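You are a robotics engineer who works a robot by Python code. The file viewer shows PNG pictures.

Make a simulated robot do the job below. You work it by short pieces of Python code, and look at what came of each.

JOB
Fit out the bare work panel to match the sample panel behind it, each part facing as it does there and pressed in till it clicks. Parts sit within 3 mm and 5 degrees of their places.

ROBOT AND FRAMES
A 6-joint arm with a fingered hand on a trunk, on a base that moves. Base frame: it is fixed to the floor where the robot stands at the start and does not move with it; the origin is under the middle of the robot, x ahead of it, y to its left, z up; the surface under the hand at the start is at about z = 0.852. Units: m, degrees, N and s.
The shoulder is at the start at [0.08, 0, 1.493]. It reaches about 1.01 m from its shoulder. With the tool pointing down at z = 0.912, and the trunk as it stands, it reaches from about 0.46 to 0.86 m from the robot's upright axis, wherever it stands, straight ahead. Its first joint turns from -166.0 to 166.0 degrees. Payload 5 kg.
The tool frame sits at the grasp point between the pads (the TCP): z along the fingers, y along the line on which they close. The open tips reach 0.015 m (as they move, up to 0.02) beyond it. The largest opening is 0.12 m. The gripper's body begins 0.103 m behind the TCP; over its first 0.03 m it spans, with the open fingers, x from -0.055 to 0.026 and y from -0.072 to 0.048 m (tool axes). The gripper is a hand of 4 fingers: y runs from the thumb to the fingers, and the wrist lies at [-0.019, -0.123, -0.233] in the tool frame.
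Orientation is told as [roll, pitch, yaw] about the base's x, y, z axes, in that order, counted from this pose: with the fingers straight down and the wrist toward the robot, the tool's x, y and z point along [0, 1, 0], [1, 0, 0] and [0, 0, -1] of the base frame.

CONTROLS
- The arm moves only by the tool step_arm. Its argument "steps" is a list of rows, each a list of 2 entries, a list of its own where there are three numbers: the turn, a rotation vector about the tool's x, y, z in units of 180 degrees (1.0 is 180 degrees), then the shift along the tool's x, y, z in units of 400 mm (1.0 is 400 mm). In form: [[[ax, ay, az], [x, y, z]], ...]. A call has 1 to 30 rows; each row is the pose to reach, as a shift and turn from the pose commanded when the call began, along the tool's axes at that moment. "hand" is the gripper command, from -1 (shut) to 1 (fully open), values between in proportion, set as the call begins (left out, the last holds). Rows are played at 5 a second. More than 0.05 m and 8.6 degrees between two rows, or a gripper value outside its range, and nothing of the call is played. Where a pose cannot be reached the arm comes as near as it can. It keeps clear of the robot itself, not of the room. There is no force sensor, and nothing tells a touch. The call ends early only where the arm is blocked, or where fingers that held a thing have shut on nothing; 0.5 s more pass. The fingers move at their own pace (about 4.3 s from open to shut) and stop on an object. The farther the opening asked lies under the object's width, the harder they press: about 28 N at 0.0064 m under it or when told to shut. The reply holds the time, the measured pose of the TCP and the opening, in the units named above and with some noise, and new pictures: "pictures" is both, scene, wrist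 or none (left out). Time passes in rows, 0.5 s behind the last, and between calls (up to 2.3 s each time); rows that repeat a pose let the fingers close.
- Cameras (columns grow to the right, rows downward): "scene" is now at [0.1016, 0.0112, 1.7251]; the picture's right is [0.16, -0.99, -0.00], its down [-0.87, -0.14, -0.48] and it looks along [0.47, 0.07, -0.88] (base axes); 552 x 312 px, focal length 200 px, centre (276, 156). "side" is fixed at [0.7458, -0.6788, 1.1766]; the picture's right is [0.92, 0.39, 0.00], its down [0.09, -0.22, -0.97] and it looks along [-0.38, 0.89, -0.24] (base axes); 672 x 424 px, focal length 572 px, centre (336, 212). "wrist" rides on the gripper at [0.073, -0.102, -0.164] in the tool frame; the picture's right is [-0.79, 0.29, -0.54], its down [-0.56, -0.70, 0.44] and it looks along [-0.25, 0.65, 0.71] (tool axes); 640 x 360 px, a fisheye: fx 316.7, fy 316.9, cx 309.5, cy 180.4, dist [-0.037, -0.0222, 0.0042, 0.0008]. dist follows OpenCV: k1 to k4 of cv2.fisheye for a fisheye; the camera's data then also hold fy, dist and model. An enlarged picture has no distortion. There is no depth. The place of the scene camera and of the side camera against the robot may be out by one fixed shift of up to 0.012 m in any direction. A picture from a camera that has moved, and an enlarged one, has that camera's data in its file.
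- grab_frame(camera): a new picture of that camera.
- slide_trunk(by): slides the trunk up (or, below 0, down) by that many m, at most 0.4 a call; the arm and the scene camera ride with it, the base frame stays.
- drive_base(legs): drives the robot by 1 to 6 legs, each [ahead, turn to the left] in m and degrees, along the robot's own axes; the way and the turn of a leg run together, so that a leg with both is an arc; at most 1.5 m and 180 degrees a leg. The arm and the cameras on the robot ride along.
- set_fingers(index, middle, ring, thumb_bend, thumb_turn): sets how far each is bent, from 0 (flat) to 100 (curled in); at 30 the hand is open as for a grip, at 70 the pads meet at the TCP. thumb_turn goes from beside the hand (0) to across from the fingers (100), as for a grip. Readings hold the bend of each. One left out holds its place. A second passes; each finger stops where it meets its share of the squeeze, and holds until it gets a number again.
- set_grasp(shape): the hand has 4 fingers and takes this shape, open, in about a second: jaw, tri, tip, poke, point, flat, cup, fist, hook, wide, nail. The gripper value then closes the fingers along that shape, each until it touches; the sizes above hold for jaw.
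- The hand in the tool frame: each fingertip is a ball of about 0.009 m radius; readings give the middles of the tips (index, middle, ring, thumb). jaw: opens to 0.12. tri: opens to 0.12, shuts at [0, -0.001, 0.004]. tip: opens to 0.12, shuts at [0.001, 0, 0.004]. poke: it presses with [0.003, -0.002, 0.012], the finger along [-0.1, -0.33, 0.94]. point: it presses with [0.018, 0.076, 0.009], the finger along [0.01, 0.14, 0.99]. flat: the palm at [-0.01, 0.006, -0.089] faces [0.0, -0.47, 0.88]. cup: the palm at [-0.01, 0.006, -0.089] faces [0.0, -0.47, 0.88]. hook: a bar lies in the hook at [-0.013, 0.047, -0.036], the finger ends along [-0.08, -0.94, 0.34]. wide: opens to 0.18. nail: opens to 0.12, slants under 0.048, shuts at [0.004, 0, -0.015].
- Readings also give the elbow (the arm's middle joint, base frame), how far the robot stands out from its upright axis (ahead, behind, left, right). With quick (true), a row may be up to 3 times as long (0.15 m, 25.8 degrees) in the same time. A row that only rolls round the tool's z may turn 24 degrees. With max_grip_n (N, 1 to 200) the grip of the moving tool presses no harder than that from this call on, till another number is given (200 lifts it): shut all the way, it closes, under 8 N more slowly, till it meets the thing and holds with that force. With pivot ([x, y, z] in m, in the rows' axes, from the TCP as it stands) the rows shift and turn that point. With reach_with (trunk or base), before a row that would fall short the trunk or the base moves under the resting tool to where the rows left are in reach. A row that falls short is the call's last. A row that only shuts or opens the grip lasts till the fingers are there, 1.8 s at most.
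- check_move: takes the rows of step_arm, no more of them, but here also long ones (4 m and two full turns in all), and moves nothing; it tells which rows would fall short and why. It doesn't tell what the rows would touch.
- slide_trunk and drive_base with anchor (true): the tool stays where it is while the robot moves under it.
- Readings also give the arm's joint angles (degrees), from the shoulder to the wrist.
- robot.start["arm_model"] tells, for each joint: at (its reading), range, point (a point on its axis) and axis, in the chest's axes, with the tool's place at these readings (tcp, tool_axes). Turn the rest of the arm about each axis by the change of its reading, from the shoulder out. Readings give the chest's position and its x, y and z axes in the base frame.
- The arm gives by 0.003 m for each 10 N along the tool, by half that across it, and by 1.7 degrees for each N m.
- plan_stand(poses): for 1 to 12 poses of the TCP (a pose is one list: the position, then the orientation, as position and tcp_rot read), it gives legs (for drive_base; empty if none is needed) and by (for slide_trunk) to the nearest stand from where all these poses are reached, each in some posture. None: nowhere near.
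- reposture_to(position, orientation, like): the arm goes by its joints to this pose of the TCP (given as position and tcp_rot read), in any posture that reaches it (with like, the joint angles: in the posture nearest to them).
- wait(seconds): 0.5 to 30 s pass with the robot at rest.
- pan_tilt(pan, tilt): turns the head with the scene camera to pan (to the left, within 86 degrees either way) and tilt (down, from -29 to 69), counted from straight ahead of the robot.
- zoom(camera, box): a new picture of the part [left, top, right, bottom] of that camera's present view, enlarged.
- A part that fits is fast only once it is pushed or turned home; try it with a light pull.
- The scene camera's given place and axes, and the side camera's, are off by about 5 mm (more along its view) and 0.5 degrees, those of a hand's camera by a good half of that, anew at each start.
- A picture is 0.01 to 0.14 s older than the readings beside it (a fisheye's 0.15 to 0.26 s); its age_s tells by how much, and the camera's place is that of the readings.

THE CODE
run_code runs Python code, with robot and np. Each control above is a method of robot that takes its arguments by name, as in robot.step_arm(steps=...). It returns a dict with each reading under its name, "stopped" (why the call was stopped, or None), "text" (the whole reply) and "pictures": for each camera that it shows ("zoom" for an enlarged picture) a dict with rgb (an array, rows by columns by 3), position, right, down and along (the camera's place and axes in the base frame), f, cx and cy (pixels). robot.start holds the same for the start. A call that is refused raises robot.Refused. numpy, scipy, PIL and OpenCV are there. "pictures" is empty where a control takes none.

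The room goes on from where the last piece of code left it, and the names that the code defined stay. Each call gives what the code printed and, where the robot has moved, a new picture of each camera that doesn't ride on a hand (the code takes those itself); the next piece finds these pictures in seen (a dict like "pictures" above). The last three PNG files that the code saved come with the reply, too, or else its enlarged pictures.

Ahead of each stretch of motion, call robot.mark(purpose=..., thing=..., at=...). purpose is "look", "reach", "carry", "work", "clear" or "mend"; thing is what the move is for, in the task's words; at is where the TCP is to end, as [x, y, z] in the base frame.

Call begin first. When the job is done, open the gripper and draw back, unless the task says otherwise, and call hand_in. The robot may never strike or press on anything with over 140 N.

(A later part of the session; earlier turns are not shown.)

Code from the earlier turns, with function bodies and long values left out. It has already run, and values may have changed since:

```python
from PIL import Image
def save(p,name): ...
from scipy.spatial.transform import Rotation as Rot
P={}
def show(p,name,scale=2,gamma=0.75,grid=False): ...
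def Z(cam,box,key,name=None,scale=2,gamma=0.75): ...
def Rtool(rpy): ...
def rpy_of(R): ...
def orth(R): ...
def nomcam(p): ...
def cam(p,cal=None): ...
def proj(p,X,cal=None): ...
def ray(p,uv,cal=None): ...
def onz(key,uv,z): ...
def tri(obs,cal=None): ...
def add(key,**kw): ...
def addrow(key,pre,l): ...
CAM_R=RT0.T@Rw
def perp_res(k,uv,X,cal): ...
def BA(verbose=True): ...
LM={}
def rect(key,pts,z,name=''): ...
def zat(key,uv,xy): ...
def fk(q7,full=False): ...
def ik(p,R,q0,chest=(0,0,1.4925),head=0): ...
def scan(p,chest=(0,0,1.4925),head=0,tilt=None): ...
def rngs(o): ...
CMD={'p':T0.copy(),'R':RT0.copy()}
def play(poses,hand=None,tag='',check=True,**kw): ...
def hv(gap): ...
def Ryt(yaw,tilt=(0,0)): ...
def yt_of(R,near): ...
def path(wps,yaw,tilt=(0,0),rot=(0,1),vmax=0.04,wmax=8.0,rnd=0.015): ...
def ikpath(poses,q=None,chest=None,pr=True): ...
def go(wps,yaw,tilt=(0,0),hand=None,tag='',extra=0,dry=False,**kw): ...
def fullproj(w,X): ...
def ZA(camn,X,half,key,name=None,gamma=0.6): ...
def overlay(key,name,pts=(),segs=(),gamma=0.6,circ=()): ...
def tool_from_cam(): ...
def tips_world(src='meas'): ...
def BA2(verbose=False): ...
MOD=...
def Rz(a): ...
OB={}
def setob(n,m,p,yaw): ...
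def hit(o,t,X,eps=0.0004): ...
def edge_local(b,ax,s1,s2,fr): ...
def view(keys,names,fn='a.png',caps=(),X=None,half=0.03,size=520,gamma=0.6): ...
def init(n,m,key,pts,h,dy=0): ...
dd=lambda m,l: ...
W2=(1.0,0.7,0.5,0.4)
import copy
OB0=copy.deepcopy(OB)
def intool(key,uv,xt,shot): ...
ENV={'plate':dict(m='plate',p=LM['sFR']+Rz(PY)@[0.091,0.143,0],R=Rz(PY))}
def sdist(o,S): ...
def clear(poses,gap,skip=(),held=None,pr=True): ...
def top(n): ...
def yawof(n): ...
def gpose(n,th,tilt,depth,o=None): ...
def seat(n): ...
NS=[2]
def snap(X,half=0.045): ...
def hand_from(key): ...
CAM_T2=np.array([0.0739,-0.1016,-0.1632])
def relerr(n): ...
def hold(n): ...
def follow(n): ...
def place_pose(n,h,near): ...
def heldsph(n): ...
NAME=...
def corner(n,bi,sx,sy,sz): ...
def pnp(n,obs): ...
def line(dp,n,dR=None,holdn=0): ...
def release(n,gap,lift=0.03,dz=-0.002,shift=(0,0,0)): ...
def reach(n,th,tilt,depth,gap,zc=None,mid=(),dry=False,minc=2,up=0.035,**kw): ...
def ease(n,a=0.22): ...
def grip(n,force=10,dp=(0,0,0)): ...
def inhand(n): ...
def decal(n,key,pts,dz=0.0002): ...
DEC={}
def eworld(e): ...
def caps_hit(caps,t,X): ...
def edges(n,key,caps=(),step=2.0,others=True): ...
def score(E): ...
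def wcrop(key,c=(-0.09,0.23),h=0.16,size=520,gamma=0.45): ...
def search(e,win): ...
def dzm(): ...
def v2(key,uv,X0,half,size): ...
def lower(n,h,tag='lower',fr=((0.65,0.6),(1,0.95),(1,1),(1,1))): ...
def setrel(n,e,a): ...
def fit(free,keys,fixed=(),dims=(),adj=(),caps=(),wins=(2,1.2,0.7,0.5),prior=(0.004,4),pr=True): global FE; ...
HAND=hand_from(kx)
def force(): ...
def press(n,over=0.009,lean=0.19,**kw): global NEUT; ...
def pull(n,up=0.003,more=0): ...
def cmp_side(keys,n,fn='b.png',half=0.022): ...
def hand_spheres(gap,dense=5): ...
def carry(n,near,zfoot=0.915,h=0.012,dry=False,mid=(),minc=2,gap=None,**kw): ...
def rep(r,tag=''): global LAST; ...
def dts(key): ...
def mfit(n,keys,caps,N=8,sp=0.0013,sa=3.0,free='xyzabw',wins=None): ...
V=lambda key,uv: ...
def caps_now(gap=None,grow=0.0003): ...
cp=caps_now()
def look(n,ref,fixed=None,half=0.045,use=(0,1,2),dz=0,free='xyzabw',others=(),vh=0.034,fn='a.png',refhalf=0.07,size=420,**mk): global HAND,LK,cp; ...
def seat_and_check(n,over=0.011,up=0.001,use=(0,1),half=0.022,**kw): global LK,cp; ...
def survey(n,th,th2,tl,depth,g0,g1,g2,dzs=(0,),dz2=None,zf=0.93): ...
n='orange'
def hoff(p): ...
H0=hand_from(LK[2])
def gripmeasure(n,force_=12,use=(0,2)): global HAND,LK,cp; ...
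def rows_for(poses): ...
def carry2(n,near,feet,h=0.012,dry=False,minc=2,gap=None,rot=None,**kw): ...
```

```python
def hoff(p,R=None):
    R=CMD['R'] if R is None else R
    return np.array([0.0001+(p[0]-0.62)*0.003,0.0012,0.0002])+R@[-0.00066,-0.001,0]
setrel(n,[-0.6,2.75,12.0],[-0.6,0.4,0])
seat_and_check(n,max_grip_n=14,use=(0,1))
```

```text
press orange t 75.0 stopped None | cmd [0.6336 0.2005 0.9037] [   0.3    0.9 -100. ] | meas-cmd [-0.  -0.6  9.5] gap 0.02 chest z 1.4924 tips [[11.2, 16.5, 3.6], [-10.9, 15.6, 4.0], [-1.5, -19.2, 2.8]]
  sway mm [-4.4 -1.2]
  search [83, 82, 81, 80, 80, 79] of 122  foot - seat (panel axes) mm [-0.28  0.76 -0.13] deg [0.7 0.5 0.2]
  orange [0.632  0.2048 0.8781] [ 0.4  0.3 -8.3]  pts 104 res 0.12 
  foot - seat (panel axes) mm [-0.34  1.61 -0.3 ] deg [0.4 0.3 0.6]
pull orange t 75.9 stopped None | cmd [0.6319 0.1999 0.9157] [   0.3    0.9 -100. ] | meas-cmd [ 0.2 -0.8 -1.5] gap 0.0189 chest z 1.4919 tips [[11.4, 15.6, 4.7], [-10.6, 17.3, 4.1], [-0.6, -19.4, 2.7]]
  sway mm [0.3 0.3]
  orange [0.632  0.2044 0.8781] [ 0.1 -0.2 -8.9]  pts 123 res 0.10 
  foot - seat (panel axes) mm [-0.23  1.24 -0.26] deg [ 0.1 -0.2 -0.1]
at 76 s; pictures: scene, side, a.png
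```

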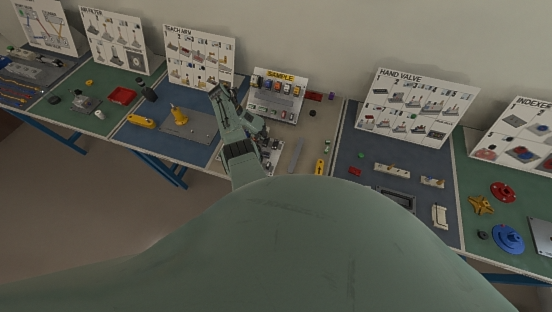

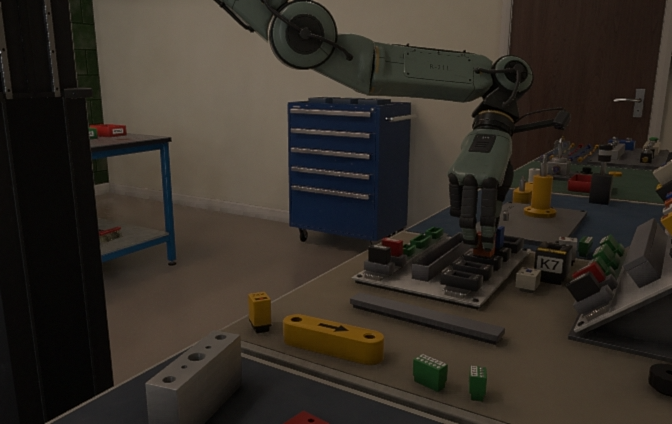

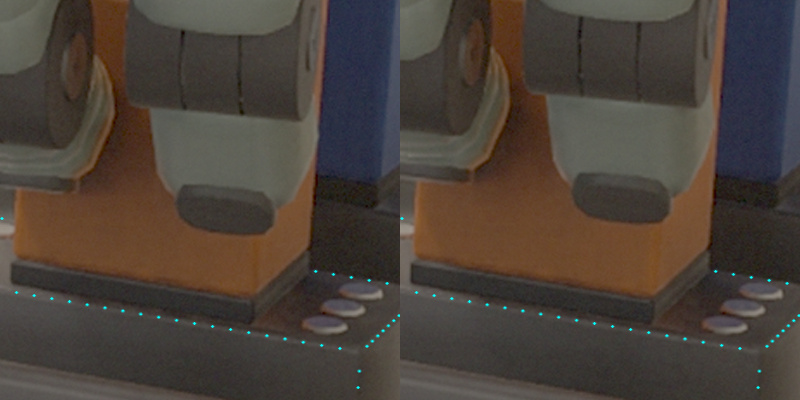

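```python
setrel('orange',[0,0,0],[0,0,0]);setrel('blue',[-0.2,0,0],[0,0.5,-0.5])
def release(n,gap,lift=0.03,dz=-0.0005,shift=(0,0,0),dt=(0,0)):
    p=CMD['p']+[0,0,dz]+np.array(shift);R=CMD['R']
    robot.mark(purpose='clear',thing=NAME[n],at=(p+[0,0,lift]).tolist())
    play([(p,R)]*2+[(p+[0,0,lift*s],R@Rot.from_rotvec(np.radians([dt[0]*s,dt[1]*s,0])).as_matrix()) for s in(0.2,0.6,1)],hand=hv(gap),tag='release '+n)
def reach(n,th,tilt,depth,gap,zc=None,mid=(),dry=False,minc=2,up=0.035,o=None,**kw):
    pg,Rg=gpose(n,th,tilt,depth,o);pg=pg-hoff(pg,Rg)+Rg@[0,0.0012,0]
    wp=list(mid)+[np.r_[pg[:2],max(pg[2]+up,zc or 0)],pg]
    a=dict(rot=(0,len(wp)-1),vmax=0.025,wmax=8,rnd=0.008);a.update(kw)
    ps=go(wp,th,tilt,dry=True,**a);c=clear(ps[2:],gap)
    if dry or c[0][1]<minc: print('NOT MOVED');return
    robot.mark(purpose='reach',thing=NAME[n],at=pg.tolist())
    go(wp,th,tilt,hand=hv(gap),tag='at '+n,**a);return True
def carry2(n,near,feet,h=0.012,dry=False,minc=2,gap=None,rot=None,**kw):
    p,y,t=place_pose(n,h,near);R=Ryt(y,t);dh=hoff(p,R)-R@CMD['R'].T@hoff(CMD['p']);p=p-dh;off=CMD['p'][2]-OB[n]['p'][2]
    wp=[np.r_[CMD['p'][:2],feet[0]+off]]+[np.array([a,b,c+off]) for a,b,c in feet[1:-1]]+[np.r_[p[:2],feet[-1]+off],p]
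    a=dict(rot=rot or(1,len(wp)-1),vmax=0.025,wmax=8.3,rnd=0.008,extra=2);a.update(kw)
    ps=go(wp,y,t,dry=True,**a);c=clear(ps[1:],gap or LAST['finger_gap']+0.003,skip=[n,'table'],held=heldsph(n));print(p.round(4),round(y,1),np.round(t,1))
    if dry or c[0][1]<minc: print('NOT MOVED');return
    robot.mark(purpose='carry',thing=NAME[n],at=(p-[0,0,h]).tolist())
    if len(ps)>30:
        k=min(30,len(ps)-4);play(ps[:k],tag='carry '+n);ps=ps[k:]
    play(ps,tag='carry '+n);CMD['yaw']=y;follow(n);OB[n]['p']=OB[n]['p']+dh;return True
def atpart(n,vh=0.04):
    """the part stands where it was measured: fit the wrist camera on it"""
    global LK,cp,HAND
    K=snap(OB[n]['p']+[0,0,top(n)/2]);LK=K;cp=caps_now();Rn,_=nomcam(P[K[2]]);P[K[2]]['position']=CMD['p']+hoff(CMD['p'])+[0,0,0.0005]+Rn@CAM_R.T@CAM_T2
    fit({},[K[2]],fixed=[n],adj=[[K[2]]],caps=cp);HAND=hand_from(K[2]);print('  hand-cmd',((HAND[0]-CMD['p'])*1000).round(1),'model',(hoff(CMD['p'])*1000).round(1));inhand(n)
    view(K,[n],'a.png',caps=cp,X=OB[n]['p']+[0,0,top(n)*0.45],half=vh,size=380)
survey('P6',-115,-13,(-1,0),0.009,0.03,0.013,0.025)
release('orange',0.028,lift=0.026,shift=CMD['R'][:,1]*[0.001,0.001,0],dt=(4,0))
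n='P6'
if reach(n,yawof(n)-3,(0,0),0.009,0.030,mid=[(0.625,0.14,0.938)],up=0.034): atpart(n)
```

```text
P6 -115 -13 (-1, 0) pick [('table', 7.9), ('P4', 20.9)] place [('H6', 1.4), ('D', 18.0)] open [('H6', 4.4)]
    dz 0 [15, 4, 4, 5, 6, 7, 9, 10, 12, 15, 17, 20, 23, 26] press 35 [-48.  13.   0.  86. -33. -80.  61.]
release orange t 77.4 stopped None | cmd [0.6318 0.1989 0.9412] [   0.3    4.9 -100. ] | meas-cmd [ 0.1 -0.1  0.1] gap 0.0282 chest z 1.4921 tips [[12.2, 22.0, 5.0], [-10.8, 23.1, 4.9], [-0.2, -24.2, 3.4]]
19 rows; margins [2, 1, 0, 0, 0, 1, 1, 2, 2, 3, 4, 5, 7, 8, 10, 12, 14, 15, 15] q end [   3.   32.    0.   54.  -35. -100.  110.]
every row is in reach
fingertips at the last pose, as now bent (base frame): [[0.634, -0.178, 0.87], [0.612, -0.169, 0.87], [0.606, -0.131, 0.945], [0.642, -0.131, 0.872]]
clearance mm [('P6', 2.4), ('table', 7.4), ('orange', 16.9), ('P4', 19.8), ('R4', 33.4)]
at P6 t 81.7 stopped None | cmd [ 0.6321 -0.1531  0.8741] [   0.     0.  -114.8] | meas-cmd [-0.2  0.1  1. ] gap 0.0296 chest z 1.4921 tips [[11.4, 23.5, 5.7], [-11.5, 24.0, 4.8], [0.3, -25.4, 3.6]]
  pts 107 res 0.10 ('adj', [0.2, 0.1, -0.0, 0.3, -0.5, 1.0])
  hand-cmd [-0.7  1.4  0.4] model [-0.   2.4  0.2]
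  in hand [-0.1 -2.  22.2] [180.    0.1  87. ]
at 82 s; pictures: scene, side, a.png
```

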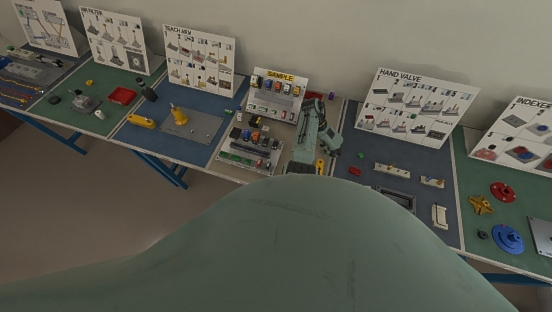

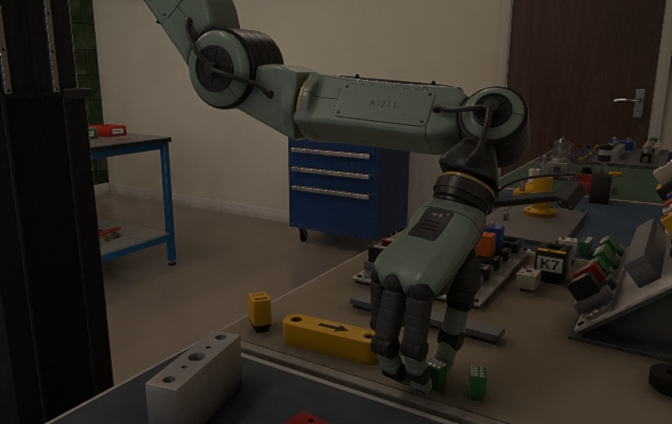

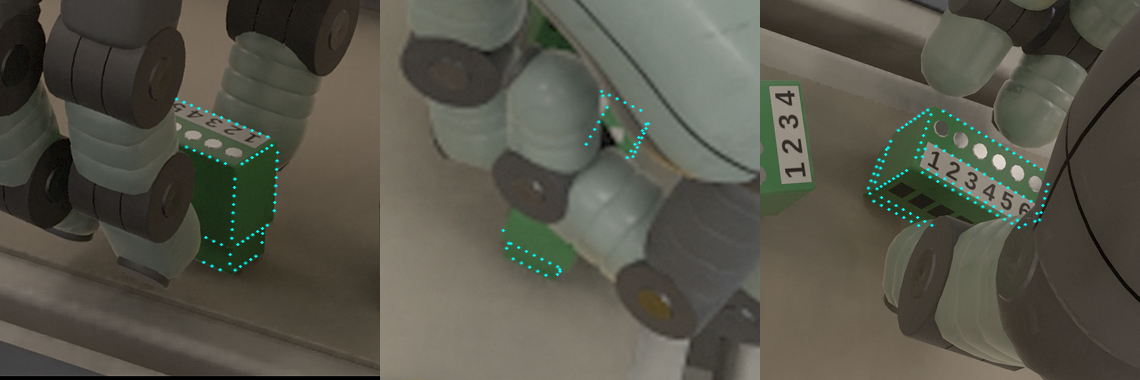

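```python
def gripmeasure(n,force_=12,use=(0,2),dp=(0,0,0)):
    global LK,cp,HAND
    prev=P[LK[2]];grip(n,force_,dp);K=snap(OB[n]['p']+[0,0,top(n)/2]);P[K[2]].update(position=prev['position']+np.array(dp),adj=prev['adj'],_R=prev['_R']);LK=K;cp=caps_now();HAND=hand_from(K[2])
    mfit(n,[K[i] for i in use],cp,sp=0.001,sa=2.5);inhand(n);view([K[0],K[2]],[n],'a.png',caps=cp,X=OB[n]['p']+[0,0,top(n)*0.45],half=0.038,size=400)
gripmeasure(n,dp=CMD['R']@[0,-0.0007,-0.0005])
```

```text
grip P6 t 83.4 stopped None | cmd [ 0.6324 -0.1524  0.8746] [   0.     0.  -114.8] | meas-cmd [-0.9  0.7 -0.4] gap 0.0125 chest z 1.4921 tips [[10.8, 15.0, 3.6], [-11.4, 13.4, 4.9], [0.0, -14.5, 2.7]]
  search [87, 86, 86, 85, 83, 82] of 124  P6 [ 0.6315 -0.1512  0.8528] [   1.9    2.1 -116.8]  pts 119 res 0.07 
  in hand [-0.2  0.3 22.2] [-178.2   -2.    92. ]
at 83 s; pictures: scene, side, a.png
```

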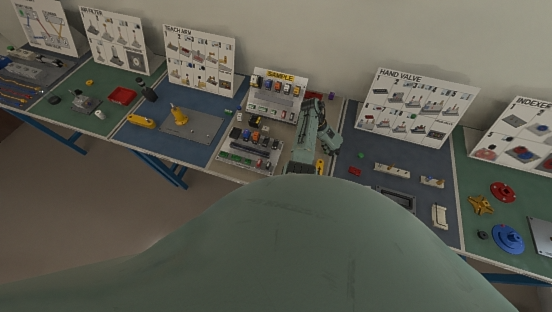

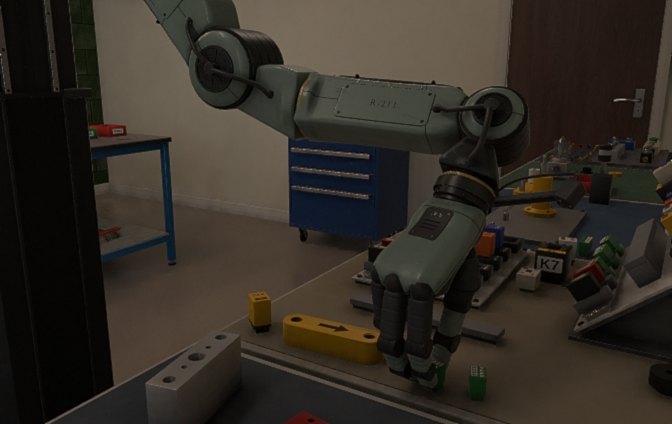

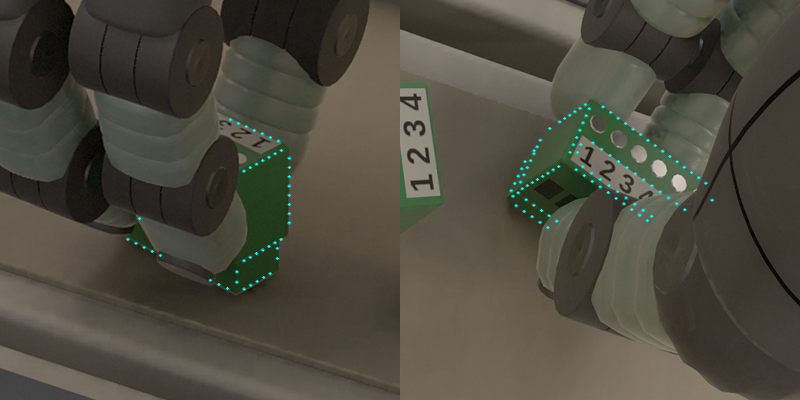

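```python
hold(n)
if carry2(n,-9,[0.885,(0.60,0.0,0.908),0.905],h=0.0115,vmax=0.035):
    look(n,(0.59,0.32,0.886),others=['H6'],vh=0.032)
```

```text
21 rows; margins [13, 10, 9, 9, 10, 10, 11, 13, 14, 16, 18, 20, 23, 25, 28, 31, 33, 34, 35, 35, 35] q end [-48.  12.   0.  90. -32. -80.  53.]
every row is in reach
fingertips at the last pose, as now bent (base frame): [[0.539, 0.347, 0.904], [0.535, 0.326, 0.904], [0.508, 0.309, 0.981], [0.507, 0.34, 0.905]]
clearance mm [('H6', 4.5), ('D', 20.8), ('R4', 22.3), ('H8', 23.3), ('plate', 24.6)]
[0.5225 0.3382 0.9075] -6.9 [-2. -2.]
carry P6 t 87.7 stopped None | cmd [0.5225 0.3382 0.9075] [-2.  -2.  -6.8] | meas-cmd [-2.4  1.3  0. ] gap 0.0119 chest z 1.4921 tips [[11.5, 15.4, 3.6], [-11.6, 13.9, 5.4], [0.0, -15.7, 3.3]]
  pts 188 res 0.10 ('adj', [-0.7, -0.5, 0.0, -0.4, -0.3, 0.1])
  hand-cmd mm [-1.23  1.09 -0.06] ages [0.018, 0.042, 0.18]
  search [141, 140, 139, 139, 138, 138] of 219  foot - seat (panel axes) mm [-1.62  0.07 11.28] deg [-1.1 -0.5 -0.3]
  P6 [0.5216 0.3378 0.8856] [-1.1 -0.2 -9.4]  pts 226 res 0.12 
  foot - seat (panel axes) mm [-1.7   0.05 11.3 ] deg [-1.1 -0.2 -0.5]
  in hand [-0.7 -0.2 21.9] [-179.2   -1.7   92.3]
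at 88 s; pictures: scene, side, a.png
```

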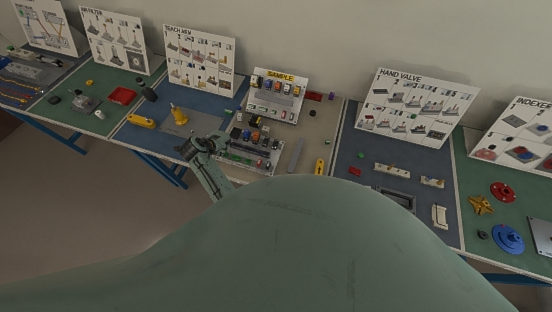

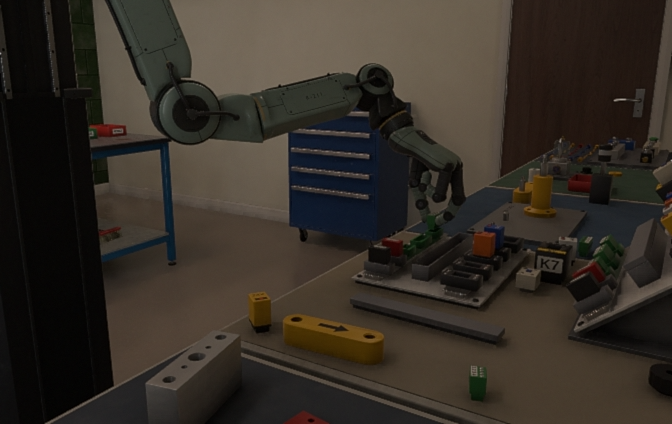

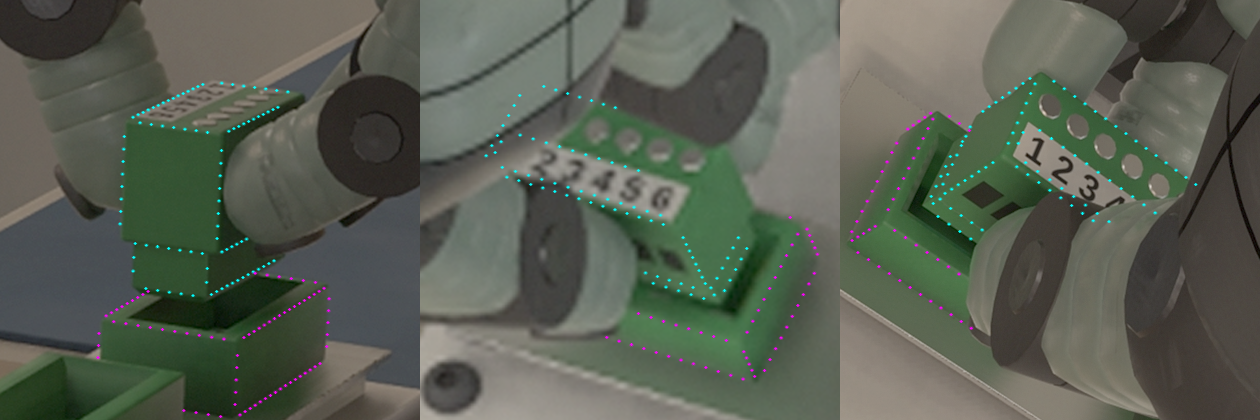

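```python
setrel(n,[-1.65,0.05,11.3],[-1.0,-0.3,-0.4])
seat_and_check(n,max_grip_n=14,use=(0,1))
```

```text
press P6 t 89.6 stopped None | cmd [0.5256 0.3384 0.8852] [-0.9 -1.7 -6.5] | meas-cmd [-0.8 -0.1  9.6] gap 0.0115 chest z 1.4931 tips [[10.7, 14.5, 3.9], [-11.1, 12.9, 3.7], [-1.1, -16.8, 3.0]]
  sway mm [-3.7 -2. ]
  search [63, 63, 62, 62, 62, 59] of 116  foot - seat (panel axes) mm [0.11 0.42 0.03] deg [ 0.3 -0.2  0.6]
  P6 [0.5233 0.3381 0.8742] [ 0.5  0.1 -8. ]  pts 105 res 0.11 
  foot - seat (panel axes) mm [ 0.01  0.61 -0.04] deg [0.5 0.1 0.9]
pull P6 t 90.5 stopped None | cmd [0.5242 0.3375 0.8972] [-0.9 -1.7 -6.5] | meas-cmd [-0.6  1.1 -0.1] gap 0.0111 chest z 1.4935 tips [[12.3, 14.2, 5.3], [-10.6, 13.1, 5.0], [-0.2, -16.2, 3.6]]
  sway mm [0.  0.7]
  P6 [0.5232 0.3382 0.8742] [ 0.8  0.6 -8. ]  pts 107 res 0.13 
  foot - seat (panel axes) mm [-0.19  0.65 -0.07] deg [0.8 0.6 0.9]
at 91 s; pictures: scene, side, a.png
```

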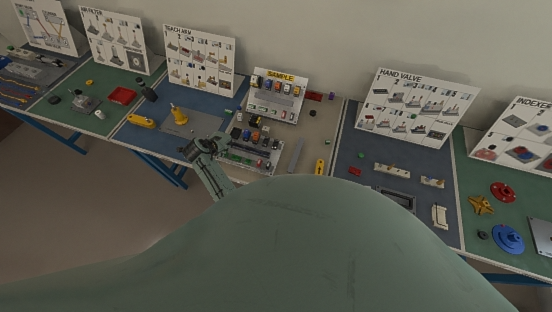

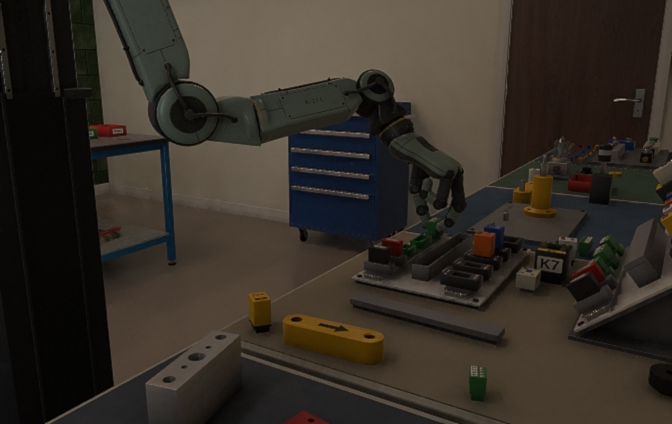

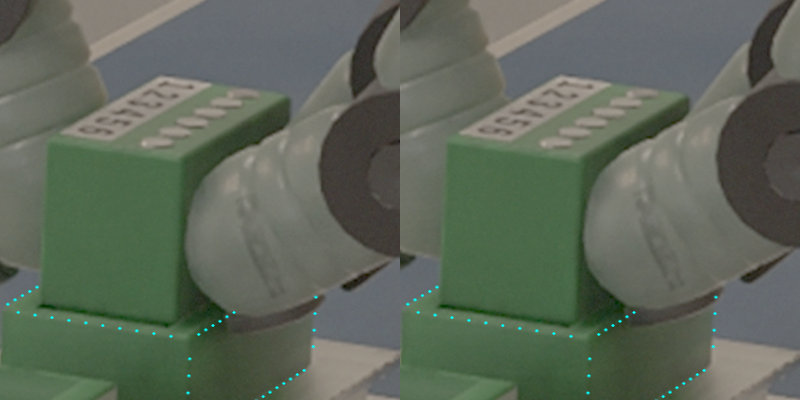

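```python
setrel('P6',[0,0,0],[0,0,0])
for tl in[(0,-10),(0,-18)]: survey('K7',81,-9,tl,0.014,0.064,0.05,0.064,dzs=(0,-0.04),zf=0.90)
kk=copy.deepcopy(OB['K7']);OB['K7']=seat('K7')
survey('aux',-8.4,81,(0,-8),0.009,0.04,0.025,0.04,zf=0.945);survey('aux',81.6,-9,(0,-8),0.009,0.046,0.03,0.046,zf=0.945)
survey('white',0,-9,(0,0),0.011,0.04,0.025,0.04,dzs=(0,-0.04),zf=0.935)
survey('white',90,81,(-5,-12),0.010,0.034,0.019,0.027,dzs=(-0.06,),zf=0.91)
for tl in[(0,0),(5,0),(0,10),(0,-10)]: survey('P8',-10,171,tl,0.008,0.03,0.013,0.025,dzs=(-0.14,0.03),zf=0.90)
OB['K7']=kk
```

```text
K7 81 -9 (0, -10) pick [('aux', 5.6), ('white', 15.9)] place [('KS', 19.6), ('D', 27.4)] open [('KS', 21.2)]
    dz 0 [41, 42, 44, 46, 48, 50, 51, 51, 50, 48, 45, 42, 39, 35] press 39 [-38.  29.   0.  65. -34. -76.  47.]
    dz -0.04 [43, 36, 39, 41, 42, 44, 44, 44, 44, 42, 39, 37, 33, 30] press 34 [-38.  29.   0.  71. -33. -81.  43.]
K7 81 -9 (0, -18) pick [('aux', 5.5), ('white', 16.1)] place [('KS', 18.0), ('D', 27.4)] open [('KS', 19.7)]
    dz 0 [53, 46, 49, 51, 53, 53, 53, 52, 50, 47, 44, 40, 36, 32] press 37 [-40.  34.   0.  56. -39. -78.  48.]
    dz -0.04 [47, 40, 43, 45, 46, 47, 47, 46, 44, 42, 38, 35, 31, 27] press 31 [-40.  34.   0.  63. -38. -84.  43.]
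aux -8.4 81 (0, -8) pick [('orange', 1.6), ('R2', 2.6)] place [('K7', 1.5), ('blue', 28.4)] open [('K7', 3.0)]
    dz 0 [51, 37, 39, 41, 42, 43, 44, 44, 43, 42, 41, 39, 37, 35] press 40 [-20.  29.   0.  71.  29. -75. -65.]
aux 81.6 -9 (0, -8) pick [('table', 8.0), ('plate', 18.6)] place [('K7', 1.5), ('blue', 38.7)] open [('K7', 2.6)]
    dz 0 [43, 30, 33, 36, 39, 41, 43, 44, 44, 43, 41, 38, 35, 32] press 36 [-38.  28.   0.  71. -32. -79.  45.]
white 0 -9 (0, 0) pick [('s_P6', 10.9), ('s_H6', 16.2)] place [('R3', 15.3), ('orange', 19.3)] open [('R3', 15.3)]
    dz 0 [38, 50, 48, 46, 44, 42, 41, 39, 38, 37, 36, 35, 35, 34] press 44 [-20.  10.   0.  93. -18. -71.  30.]
    dz -0.04 [49, 44, 42, 40, 38, 36, 35, 34, 32, 31, 30, 29, 29, 28] press 38 [-20.  11.   0.  99. -17. -77.  28.]
white 90 81 (-5, -12) pick [('P8', 19.8), ('table', 21.9)] place [('orange', 1.4), ('R3', 15.9)] open [('orange', -1.1)]
    dz -0.06 [28, 42, 39, 37, 35, 33, 31, 30, 28, 27, 26, 25, 23, 22] press 27 [ -2.  17.   0.  91.  39. -88. -78.]
P8 -10 171 (0, 0) pick [('table', 8.7), ('arm', 9.2)] place [('H8', 1.9), ('plate', 21.4)] open [('H8', 5.2)]
    dz -0.14 [28, 39, 43, 41, 39, 34, 29, 22, 15, 7, -1, -9, -16, -24] press -19 [ -26.   39.    0.   68.   29. -134. -129.]
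    dz 0.03 [-99, -99, -99, -17, -27, -31, -31, -30, -27, -23, -20, -18, -19, -22] press -8 [ -26.   60.    0.   -6.   20.  -86. -152.]
P8 -10 171 (5, 0) pick [('table', 6.6), ('cap', 8.0)] place [('H8', 0.7), ('plate', 20.1)] open [('H8', 3.8)]
    dz -0.14 [-99, 30, 41, 38, 35, 31, 26, 20, 13, 6, -2, -9, -16, -23] press -19 [ -27.   36.    0.   74.   26. -134. -129.]
    dz 0.03 [-99, -99, -99, -6, -19, -25, -27, -28, -27, -26, -25, -26, -28, -32] press -22 [ -27.   66.    0.  -20.   19.  -74. -154.]
P8 -10 171 (0, 10) pick [('table', 7.1), ('cap', 7.7)] place [('H8', 0.5), ('P6', 16.4)] open [('H8', 4.1)]
    dz -0.14 [44, 46, 45, 43, 39, 33, 27, 20, 12, 5, -3, -10, -18, -25] press -20 [ -29.   43.    0.   59.   22. -135. -128.]
    dz 0.03 [-99, -99, 25, 38, 41, 40, 36, 29, 13, -99, -99, -99, -99, -2] press -99 [ -29.   52.    0.   12.   15.  -97. -141.]
P8 -10 171 (0, -10) pick [('table', 6.6), ('arm', 9.2)] place [('H8', 0.0), ('plate', 19.3)] open [('H8', 3.8)]
    dz -0.14 [-99, -99, 42, 41, 39, 36, 32, 26, 19, 11, 3, -6, -14, -22] press -17 [ -23.   35.    0.   74.   36. -132. -132.]
    dz 0.03 [-99, -99, -99, -12, -28, -36, -40, -41, -41, -38, -36, -33, -32, -32] press -22 [ -23.   65.    0.  -20. -153.   76.   15.]
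at 91 s; pictures: none, as the robot has not moved
```

```python
release('P6',0.03,lift=0.025)
n='K7';MOD['K7']=[[52.6,44.9,8,52.3,1.2],[42,33,0.8,8,0.3]];OB[n]['p'][2]=0.8522;DEC['K7'][0][2]=52.5
fit({n:'xyzw'},['s0e','d0c','w0a'],wins=W2)
if reach(n,yawof(n)-1.5,(0,-10),0.015,0.066,mid=[(0.56,0.325,0.948)],zc=0.945): atpart(n,0.055)
```

```text
release P6 t 93.0 stopped None | cmd [0.5242 0.3375 0.9217] [-0.9 -1.7 -6.5] | meas-cmd [-1.2  0.6  1.7] gap 0.0298 chest z 1.4937 tips [[11.9, 23.6, 5.1], [-11.1, 23.6, 5.3], [-0.6, -26.1, 2.9]]
  K7 [0.7345 0.2338 0.8522] [ 0.   0.  80.9]  pts 595 res 0.11 
16 rows; margins [35, 37, 39, 42, 45, 46, 46, 46, 45, 44, 43, 43, 47, 45, 43, 42] q end [-11.  39.   0.  44.  34. -64. -82.]
every row is in reach
fingertips at the last pose, as now bent (base frame): [[0.726, 0.261, 0.886], [0.748, 0.256, 0.89], [0.752, 0.223, 0.964], [0.729, 0.209, 0.891]]
clearance mm [('aux', 4.1), ('K7', 4.5), ('blue', 10.4), ('white', 14.1), ('orange', 17.4)]
at K7 t 96.4 stopped None | cmd [0.7328 0.2348 0.893 ] [-10.    0.   79.4] | meas-cmd [-0.9  0.2  0.8] gap 0.0632 chest z 1.4931 tips [[10.7, 42.3, 5.5], [-11.1, 40.6, 5.8], [0.1, -43.5, 3.3]]
  pts 146 res 0.08 ('adj', [-0.1, -0.2, 1.0, 1.1, -0.6, -0.5])
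  hand-cmd [1.1 0.4 2. ] model [0.9 0.1 0.3]
  in hand [ 6.5 -1.3 42.4] [-170.1    0.2   88.4]
at 96 s; pictures: scene, side, a.png
```

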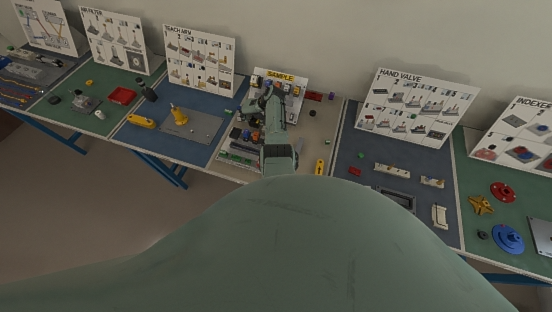

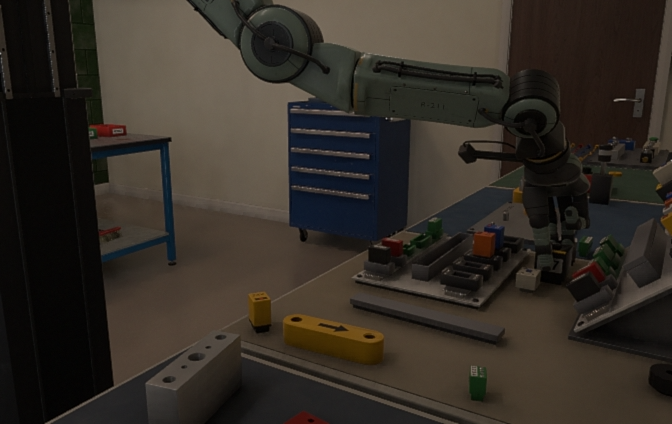

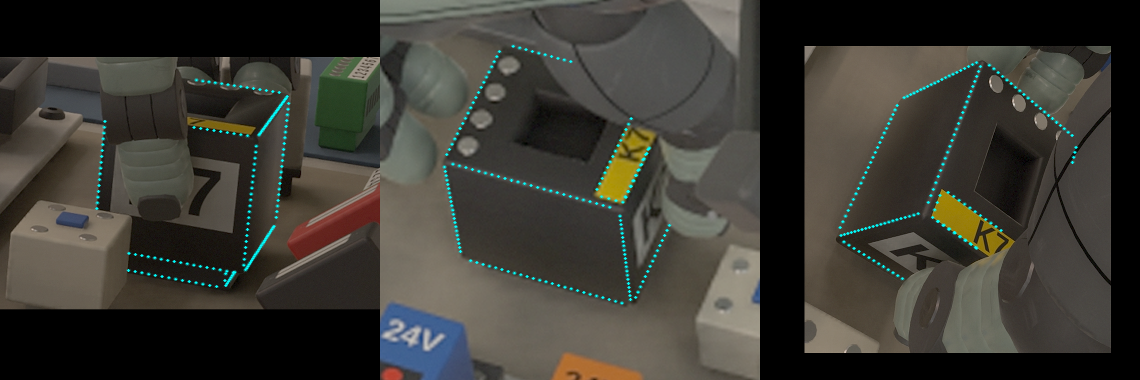

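```python
OB0['K7']=copy.deepcopy(OB['K7']);KH=decal('K7','s0e',[(792,318),(897,342),(864,412),(758,386)],0);decal('K7','w0a',[(566,152),(648,124),(712,175),(630,206)],0)
def snap(X,half=0.045):
    k=NS[0];NS[0]+=1;half=max(half,SNAPH[0])
    ZA('side',X,max(half*1.5,0.065),'d%d'%k);ZA('scene',X,0.11,'s%d'%k);ZA('wrist',X,half,'w%d'%k)
    return ['d%d'%k,'s%d'%k,'w%d'%k]
SNAPH=[0.055]
gripmeasure(n,14,use=(0,1,2))
hold(n)
if 0.045<LAST['finger_gap']<0.055 and carry2(n,-9,[0.898,(0.70,0.285,0.903),0.901],h=0.0118):
    look(n,(0.60,0.30,0.886),others=['KS'],vh=0.05,size=460)
```

```text
K7 [23.9 19.8 52.3 -0.7  0.4]
K7 [23.  20.  52.3 -1.1 -0. ]
grip K7 t 98.1 stopped None | cmd [0.7328 0.2348 0.893 ] [-10.    0.   79.4] | meas-cmd [-1.2  0.6  0.4] gap 0.0481 chest z 1.4931 tips [[10.6, 29.7, 3.9], [-11.2, 29.6, 3.8], [0.1, -37.7, 2.5]]
  search [224, 222, 221, 220, 219, 215] of 417  K7 [0.7333 0.2323 0.852 ] [ 1.7  1.7 80.5]  pts 358 res 0.15 
  in hand [ 7.5 -3.  42.4] [-168.4   -1.5   88.4]
18 rows; margins [45, 46, 44, 47, 49, 51, 53, 53, 51, 49, 46, 42, 38, 36, 36, 37, 37, 37] q end [-39.  30.   0.  66. -36. -78.  47.]
every row is in reach
fingertips at the last pose, as now bent (base frame): [[0.683, 0.32, 0.926], [0.679, 0.299, 0.931], [0.638, 0.3, 1.008], [0.614, 0.322, 0.928]]
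clearance mm [('KS', 4.6), ('blue', 9.8), ('R1', 19.0), ('aux', 25.3), ('white', 25.7)]
[0.652  0.3154 0.9312] -10.1 [ -1.8 -11.7]
carry K7 t 101.9 stopped None | cmd [0.652  0.3154 0.9312] [-11.7  -1.7 -10. ] | meas-cmd [0.5 0.9 1.1] gap 0.0456 chest z 1.4931 tips [[10.9, 30.1, 4.6], [-11.9, 30.2, 5.4], [0.7, -38.3, 3.7]]
  pts 495 res 0.08 ('adj', [-0.7, -0.8, -0.4, 0.2, -1.0, 0.6])
  hand-cmd mm [0.16 0.87 0.26] ages [0.037, 0.028, 0.199]
  search [276, 273, 272, 272, 271, 270] of 424  foot - seat (panel axes) mm [ 0.99 -1.   11.73] deg [-1.7 -1.2  0.5]
  K7 [0.6506 0.3141 0.89  ] [-1.4 -1.4 -8.2]  pts 404 res 0.11 
  foot - seat (panel axes) mm [ 1.21 -0.81 11.67] deg [-1.4 -1.4  0.7]
  in hand [ 6.1 -2.3 41. ] [-169.6    0.3   88.3]
at 102 s; pictures: scene, side, a.png
```

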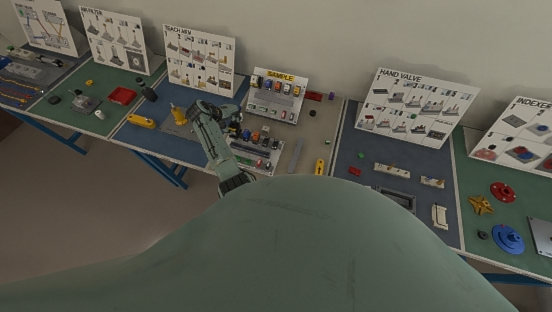

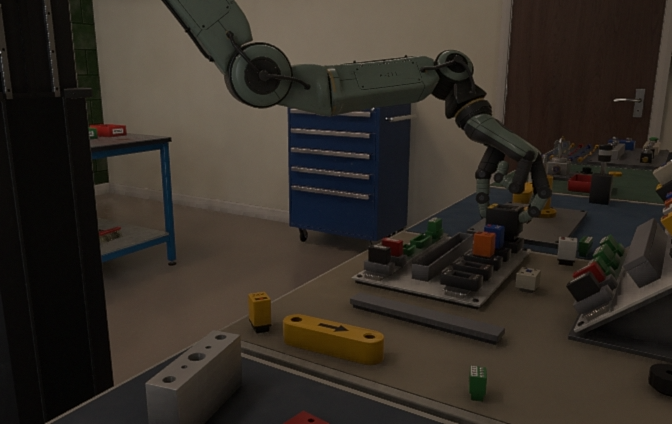

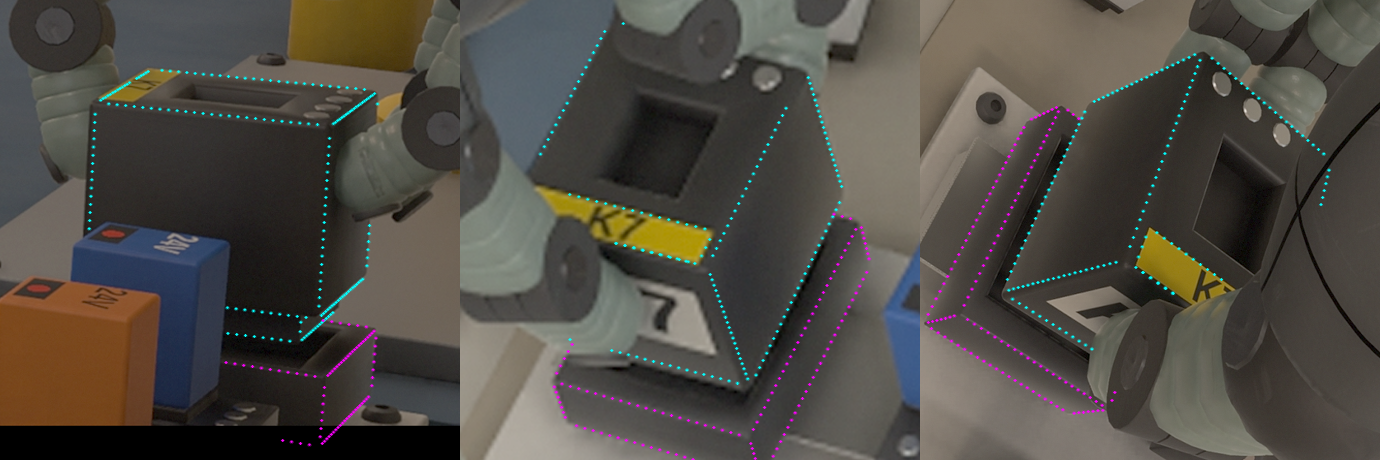

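```python
MOD['K7']=[[54,45,8,52.2,1.4],[42,33,0.8,8,0.3]];DEC['K7'][0][3]=-21.6
cur=copy.deepcopy(OB[n]);OB[n]=copy.deepcopy(OB0[n]);OB[n]['p']=OB[n]['p']-OB[n]['R'][:,0]*0.0007
fit({n:'xyzw'},['s0e','d0c','w0a'],wins=W2);OB0[n]=copy.deepcopy(OB[n])
KH=decal('K7','s0e',[(792,318),(897,342),(864,412),(758,386)],0);decal('K7','w0a',[(566,152),(648,124),(712,175),(630,206)],0)
d1=decal('K7','w0a',[(607,232),(766,171),(788,190),(629,252)]);d2=decal('K7','s0e',[(937,312),(973,320),(906,463),(870,455)]);DEC['K7']=[list((np.array(d1)+d2)/2)]
OB[n]=cur;OB[n]['p']=OB[n]['p']-OB[n]['R'][:,0]*0.0007;mfit(n,LK,cp,sp=0.0007,sa=1.2);relerr(n)
view(LK,[n,'KS'],'a.png',caps=cp,X=OB[n]['p']+[0,0,0.02],half=0.047,size=460)
```

```text
K7 [0.7344 0.2334 0.8522] [ 0.   0.  80.6]  pts 550 res 0.16 
K7 [23.9 19.8 52.2 -0.3  0.3]
K7 [23.  20.  52.2 -0.6 -0.1]
K7 [  8.5  40.1  52.4 -21.6  -0.3]
K7 [  8.1  40.7  52.4 -21.6  -0.5]
  search [295, 294, 293, 292, 292, 291] of 429  foot - seat (panel axes) mm [ 0.39 -0.77 11.73] deg [-1.3 -1.   0.4]
  K7 [0.6498 0.3143 0.8901] [-1.4 -1.1 -8.3]  pts 420 res 0.11 
  foot - seat (panel axes) mm [ 0.41 -0.75 11.76] deg [-1.4 -1.1  0.5]
at 102 s; pictures: a.png
```

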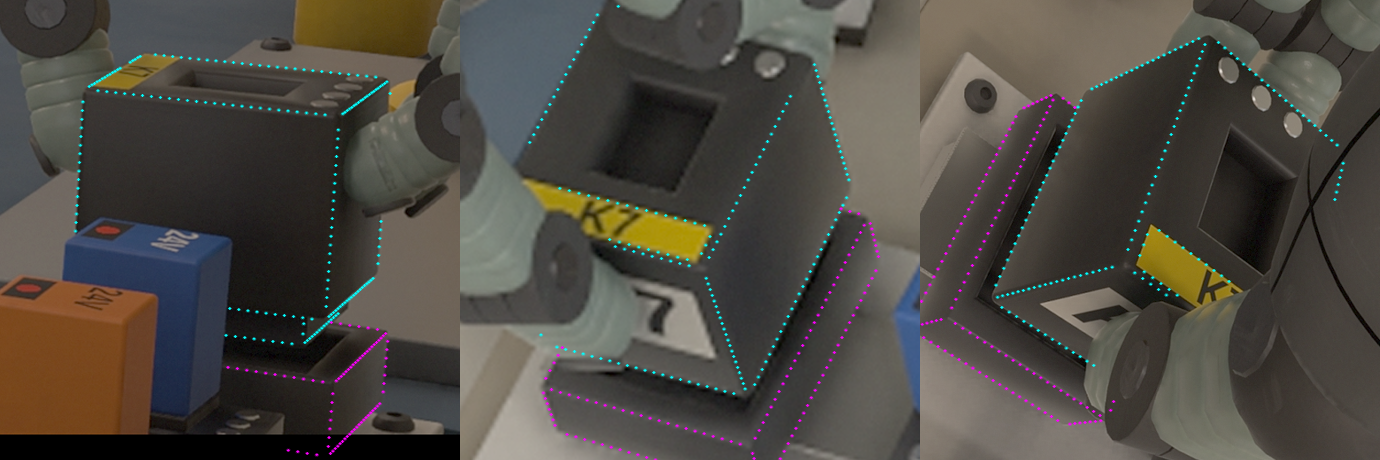

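```python
seat_and_check(n,over=0.013,up=0.0015,max_grip_n=17,use=(0,1),half=0.038)
```

```text
press K7 t 104.0 stopped None | cmd [0.6543 0.316  0.9064] [-10.4  -0.6 -10.5] | meas-cmd [ 0.1 -0.  11.8] gap 0.0482 chest z 1.4935 tips [[11.2, 28.2, 4.2], [-12.6, 29.0, 4.1], [-1.7, -39.5, 2.6]]
  sway mm [-3.4 -1.8]
  search [194, 194, 194, 193, 192, 190] of 270  foot - seat (panel axes) mm [ 0.1  -0.23  0.08] deg [-0.  -0.2  0.9]
  K7 [0.6495 0.3148 0.8784] [-0.2 -0.2 -8.2]  pts 268 res 0.09 
  foot - seat (panel axes) mm [ 0.06 -0.27  0.09] deg [-0.2 -0.2  0.7]
pull K7 t 104.9 stopped None | cmd [0.6524 0.3151 0.9209] [-10.4  -0.6 -10.5] | meas-cmd [ 0.3  0.6 -1. ] gap 0.0469 chest z 1.4938 tips [[9.8, 29.2, 5.1], [-11.5, 30.2, 3.7], [-0.7, -37.4, 3.3]]
  sway mm [1.3 0.7]
  K7 [0.6495 0.315  0.8784] [-0.1 -0.1 -8.3]  pts 259 res 0.08 
  foot - seat (panel axes) mm [ 0.01 -0.15  0.05] deg [-0.1 -0.1  0.6]
at 105 s; pictures: scene, side, a.png
```

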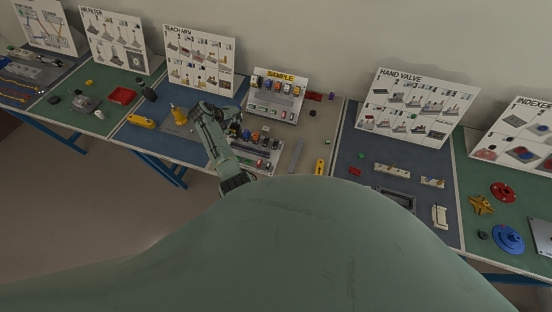

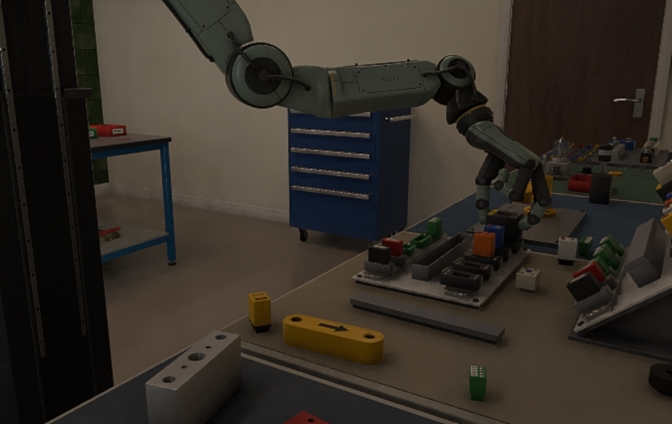

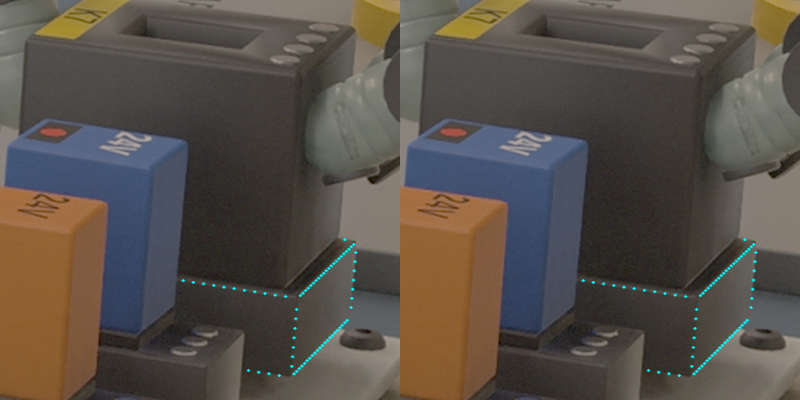

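```python
c=tri([('s0f',(231,387)),('d0e',(1139,431)),('w0a',(774,375)),('w1a',(1188,838))]);print((OB['aux']['R'].T@(c-OB['aux']['p'])*1000).round(1),[(OB['aux']['R'].T@(LM['A%d'%i]-OB['aux']['p'])*1000).round(1).tolist() for i in(1,2,3,4)])
ks=[k for k in P if k.startswith('xw') and P[k]['position'][0]>0.7 and P[k]['position'][1]>0.25];print(ks)
ZA('wrist',ENV['s_aux']['p']+[0,0,0.01],0.05,'wsa')
OB['s_aux']=ENV['s_aux']
Image.fromarray(np.hstack([view(ks[:1],['aux'],None,half=0.03,size=400),view(['wsa'],['s_aux'],None,half=0.035,size=400),view(['d0c'],['aux'],None,half=0.025,size=400)])).save('a.png');OB.pop('s_aux');
```

```text
[-0.3  0.2 30.3] [[-11.3, 7.0, 29.1], [11.0, 7.0, 29.2], [-11.1, -7.0, 29.2], [10.8, -7.0, 29.1]]
['xw38']
at 105 s; pictures: a.png
```

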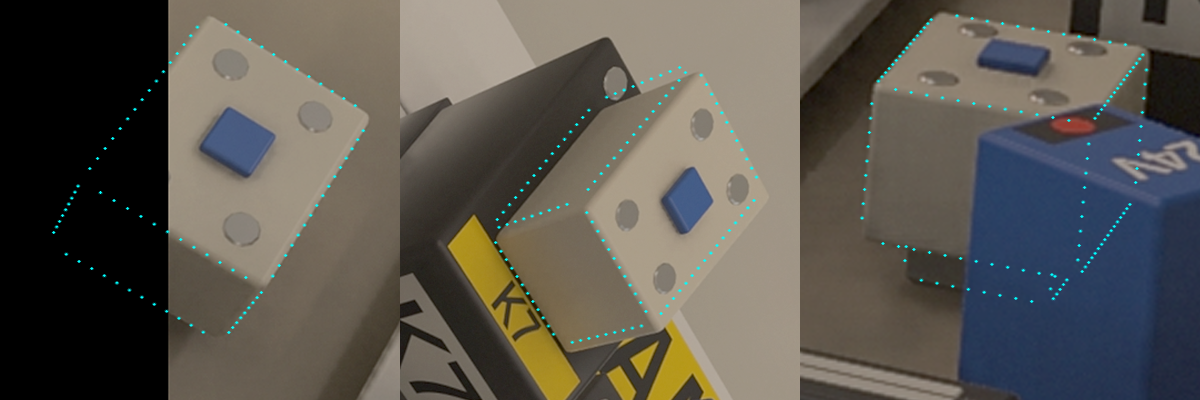

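```python
release('K7',0.064,lift=0.03,dz=-0.0015)
n='aux';SNAPH=[0.045];DEC['aux']=[[8,8,30.3,0,0]];MOD['aux']=[[34.1,28,7,28.9,1.0],[21.5,18,0.8,7,0.3]];OB[n]['R']=Rz(yawof(n)+180);OB0[n]=copy.deepcopy(OB[n])
if reach(n,yawof(n)-1,(0,-3),0.0085,0.047,mid=[(0.70,0.245,0.945)],up=0.036): atpart(n,0.04)
```

```text
release K7 t 106.4 stopped None | cmd [0.6524 0.3151 0.9494] [-10.4  -0.6 -10.5] | meas-cmd [0.3 0.6 1.3] gap 0.0638 chest z 1.4931 tips [[10.9, 40.1, 4.9], [-10.7, 40.9, 4.5], [0.0, -43.0, 3.1]]
16 rows; margins [35, 39, 43, 46, 48, 49, 49, 48, 46, 43, 40, 37, 38, 40, 42, 42] q end [ -5.  38.   0.  44.  37. -73. -85.]
every row is in reach
fingertips at the last pose, as now bent (base frame): [[0.698, 0.213, 0.871], [0.72, 0.209, 0.873], [0.73, 0.158, 0.946], [0.695, 0.128, 0.874]]
clearance mm [('aux', 4.3), ('K7', 6.5), ('table', 9.4), ('blue', 10.9), ('plate', 18.6)]
at aux t 109.9 stopped None | cmd [0.7023 0.1706 0.8767] [-3.   0.  80.6] | meas-cmd [-0.1 -0.6  0.9] gap 0.0473 chest z 1.4931 tips [[10.5, 32.6, 4.9], [-10.8, 32.8, 5.1], [-0.1, -34.0, 2.9]]
  pts 89 res 0.04 ('adj', [0.1, 0.6, 0.1, 0.7, -0.2, 0.2])
  hand-cmd [1.4 0.5 1.2] model [0.8 0.1 0.2]
  in hand [ 1.4 -1.4 25.3] [-176.8    0.1   89. ]
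at 110 s; pictures: scene, side, a.png
```

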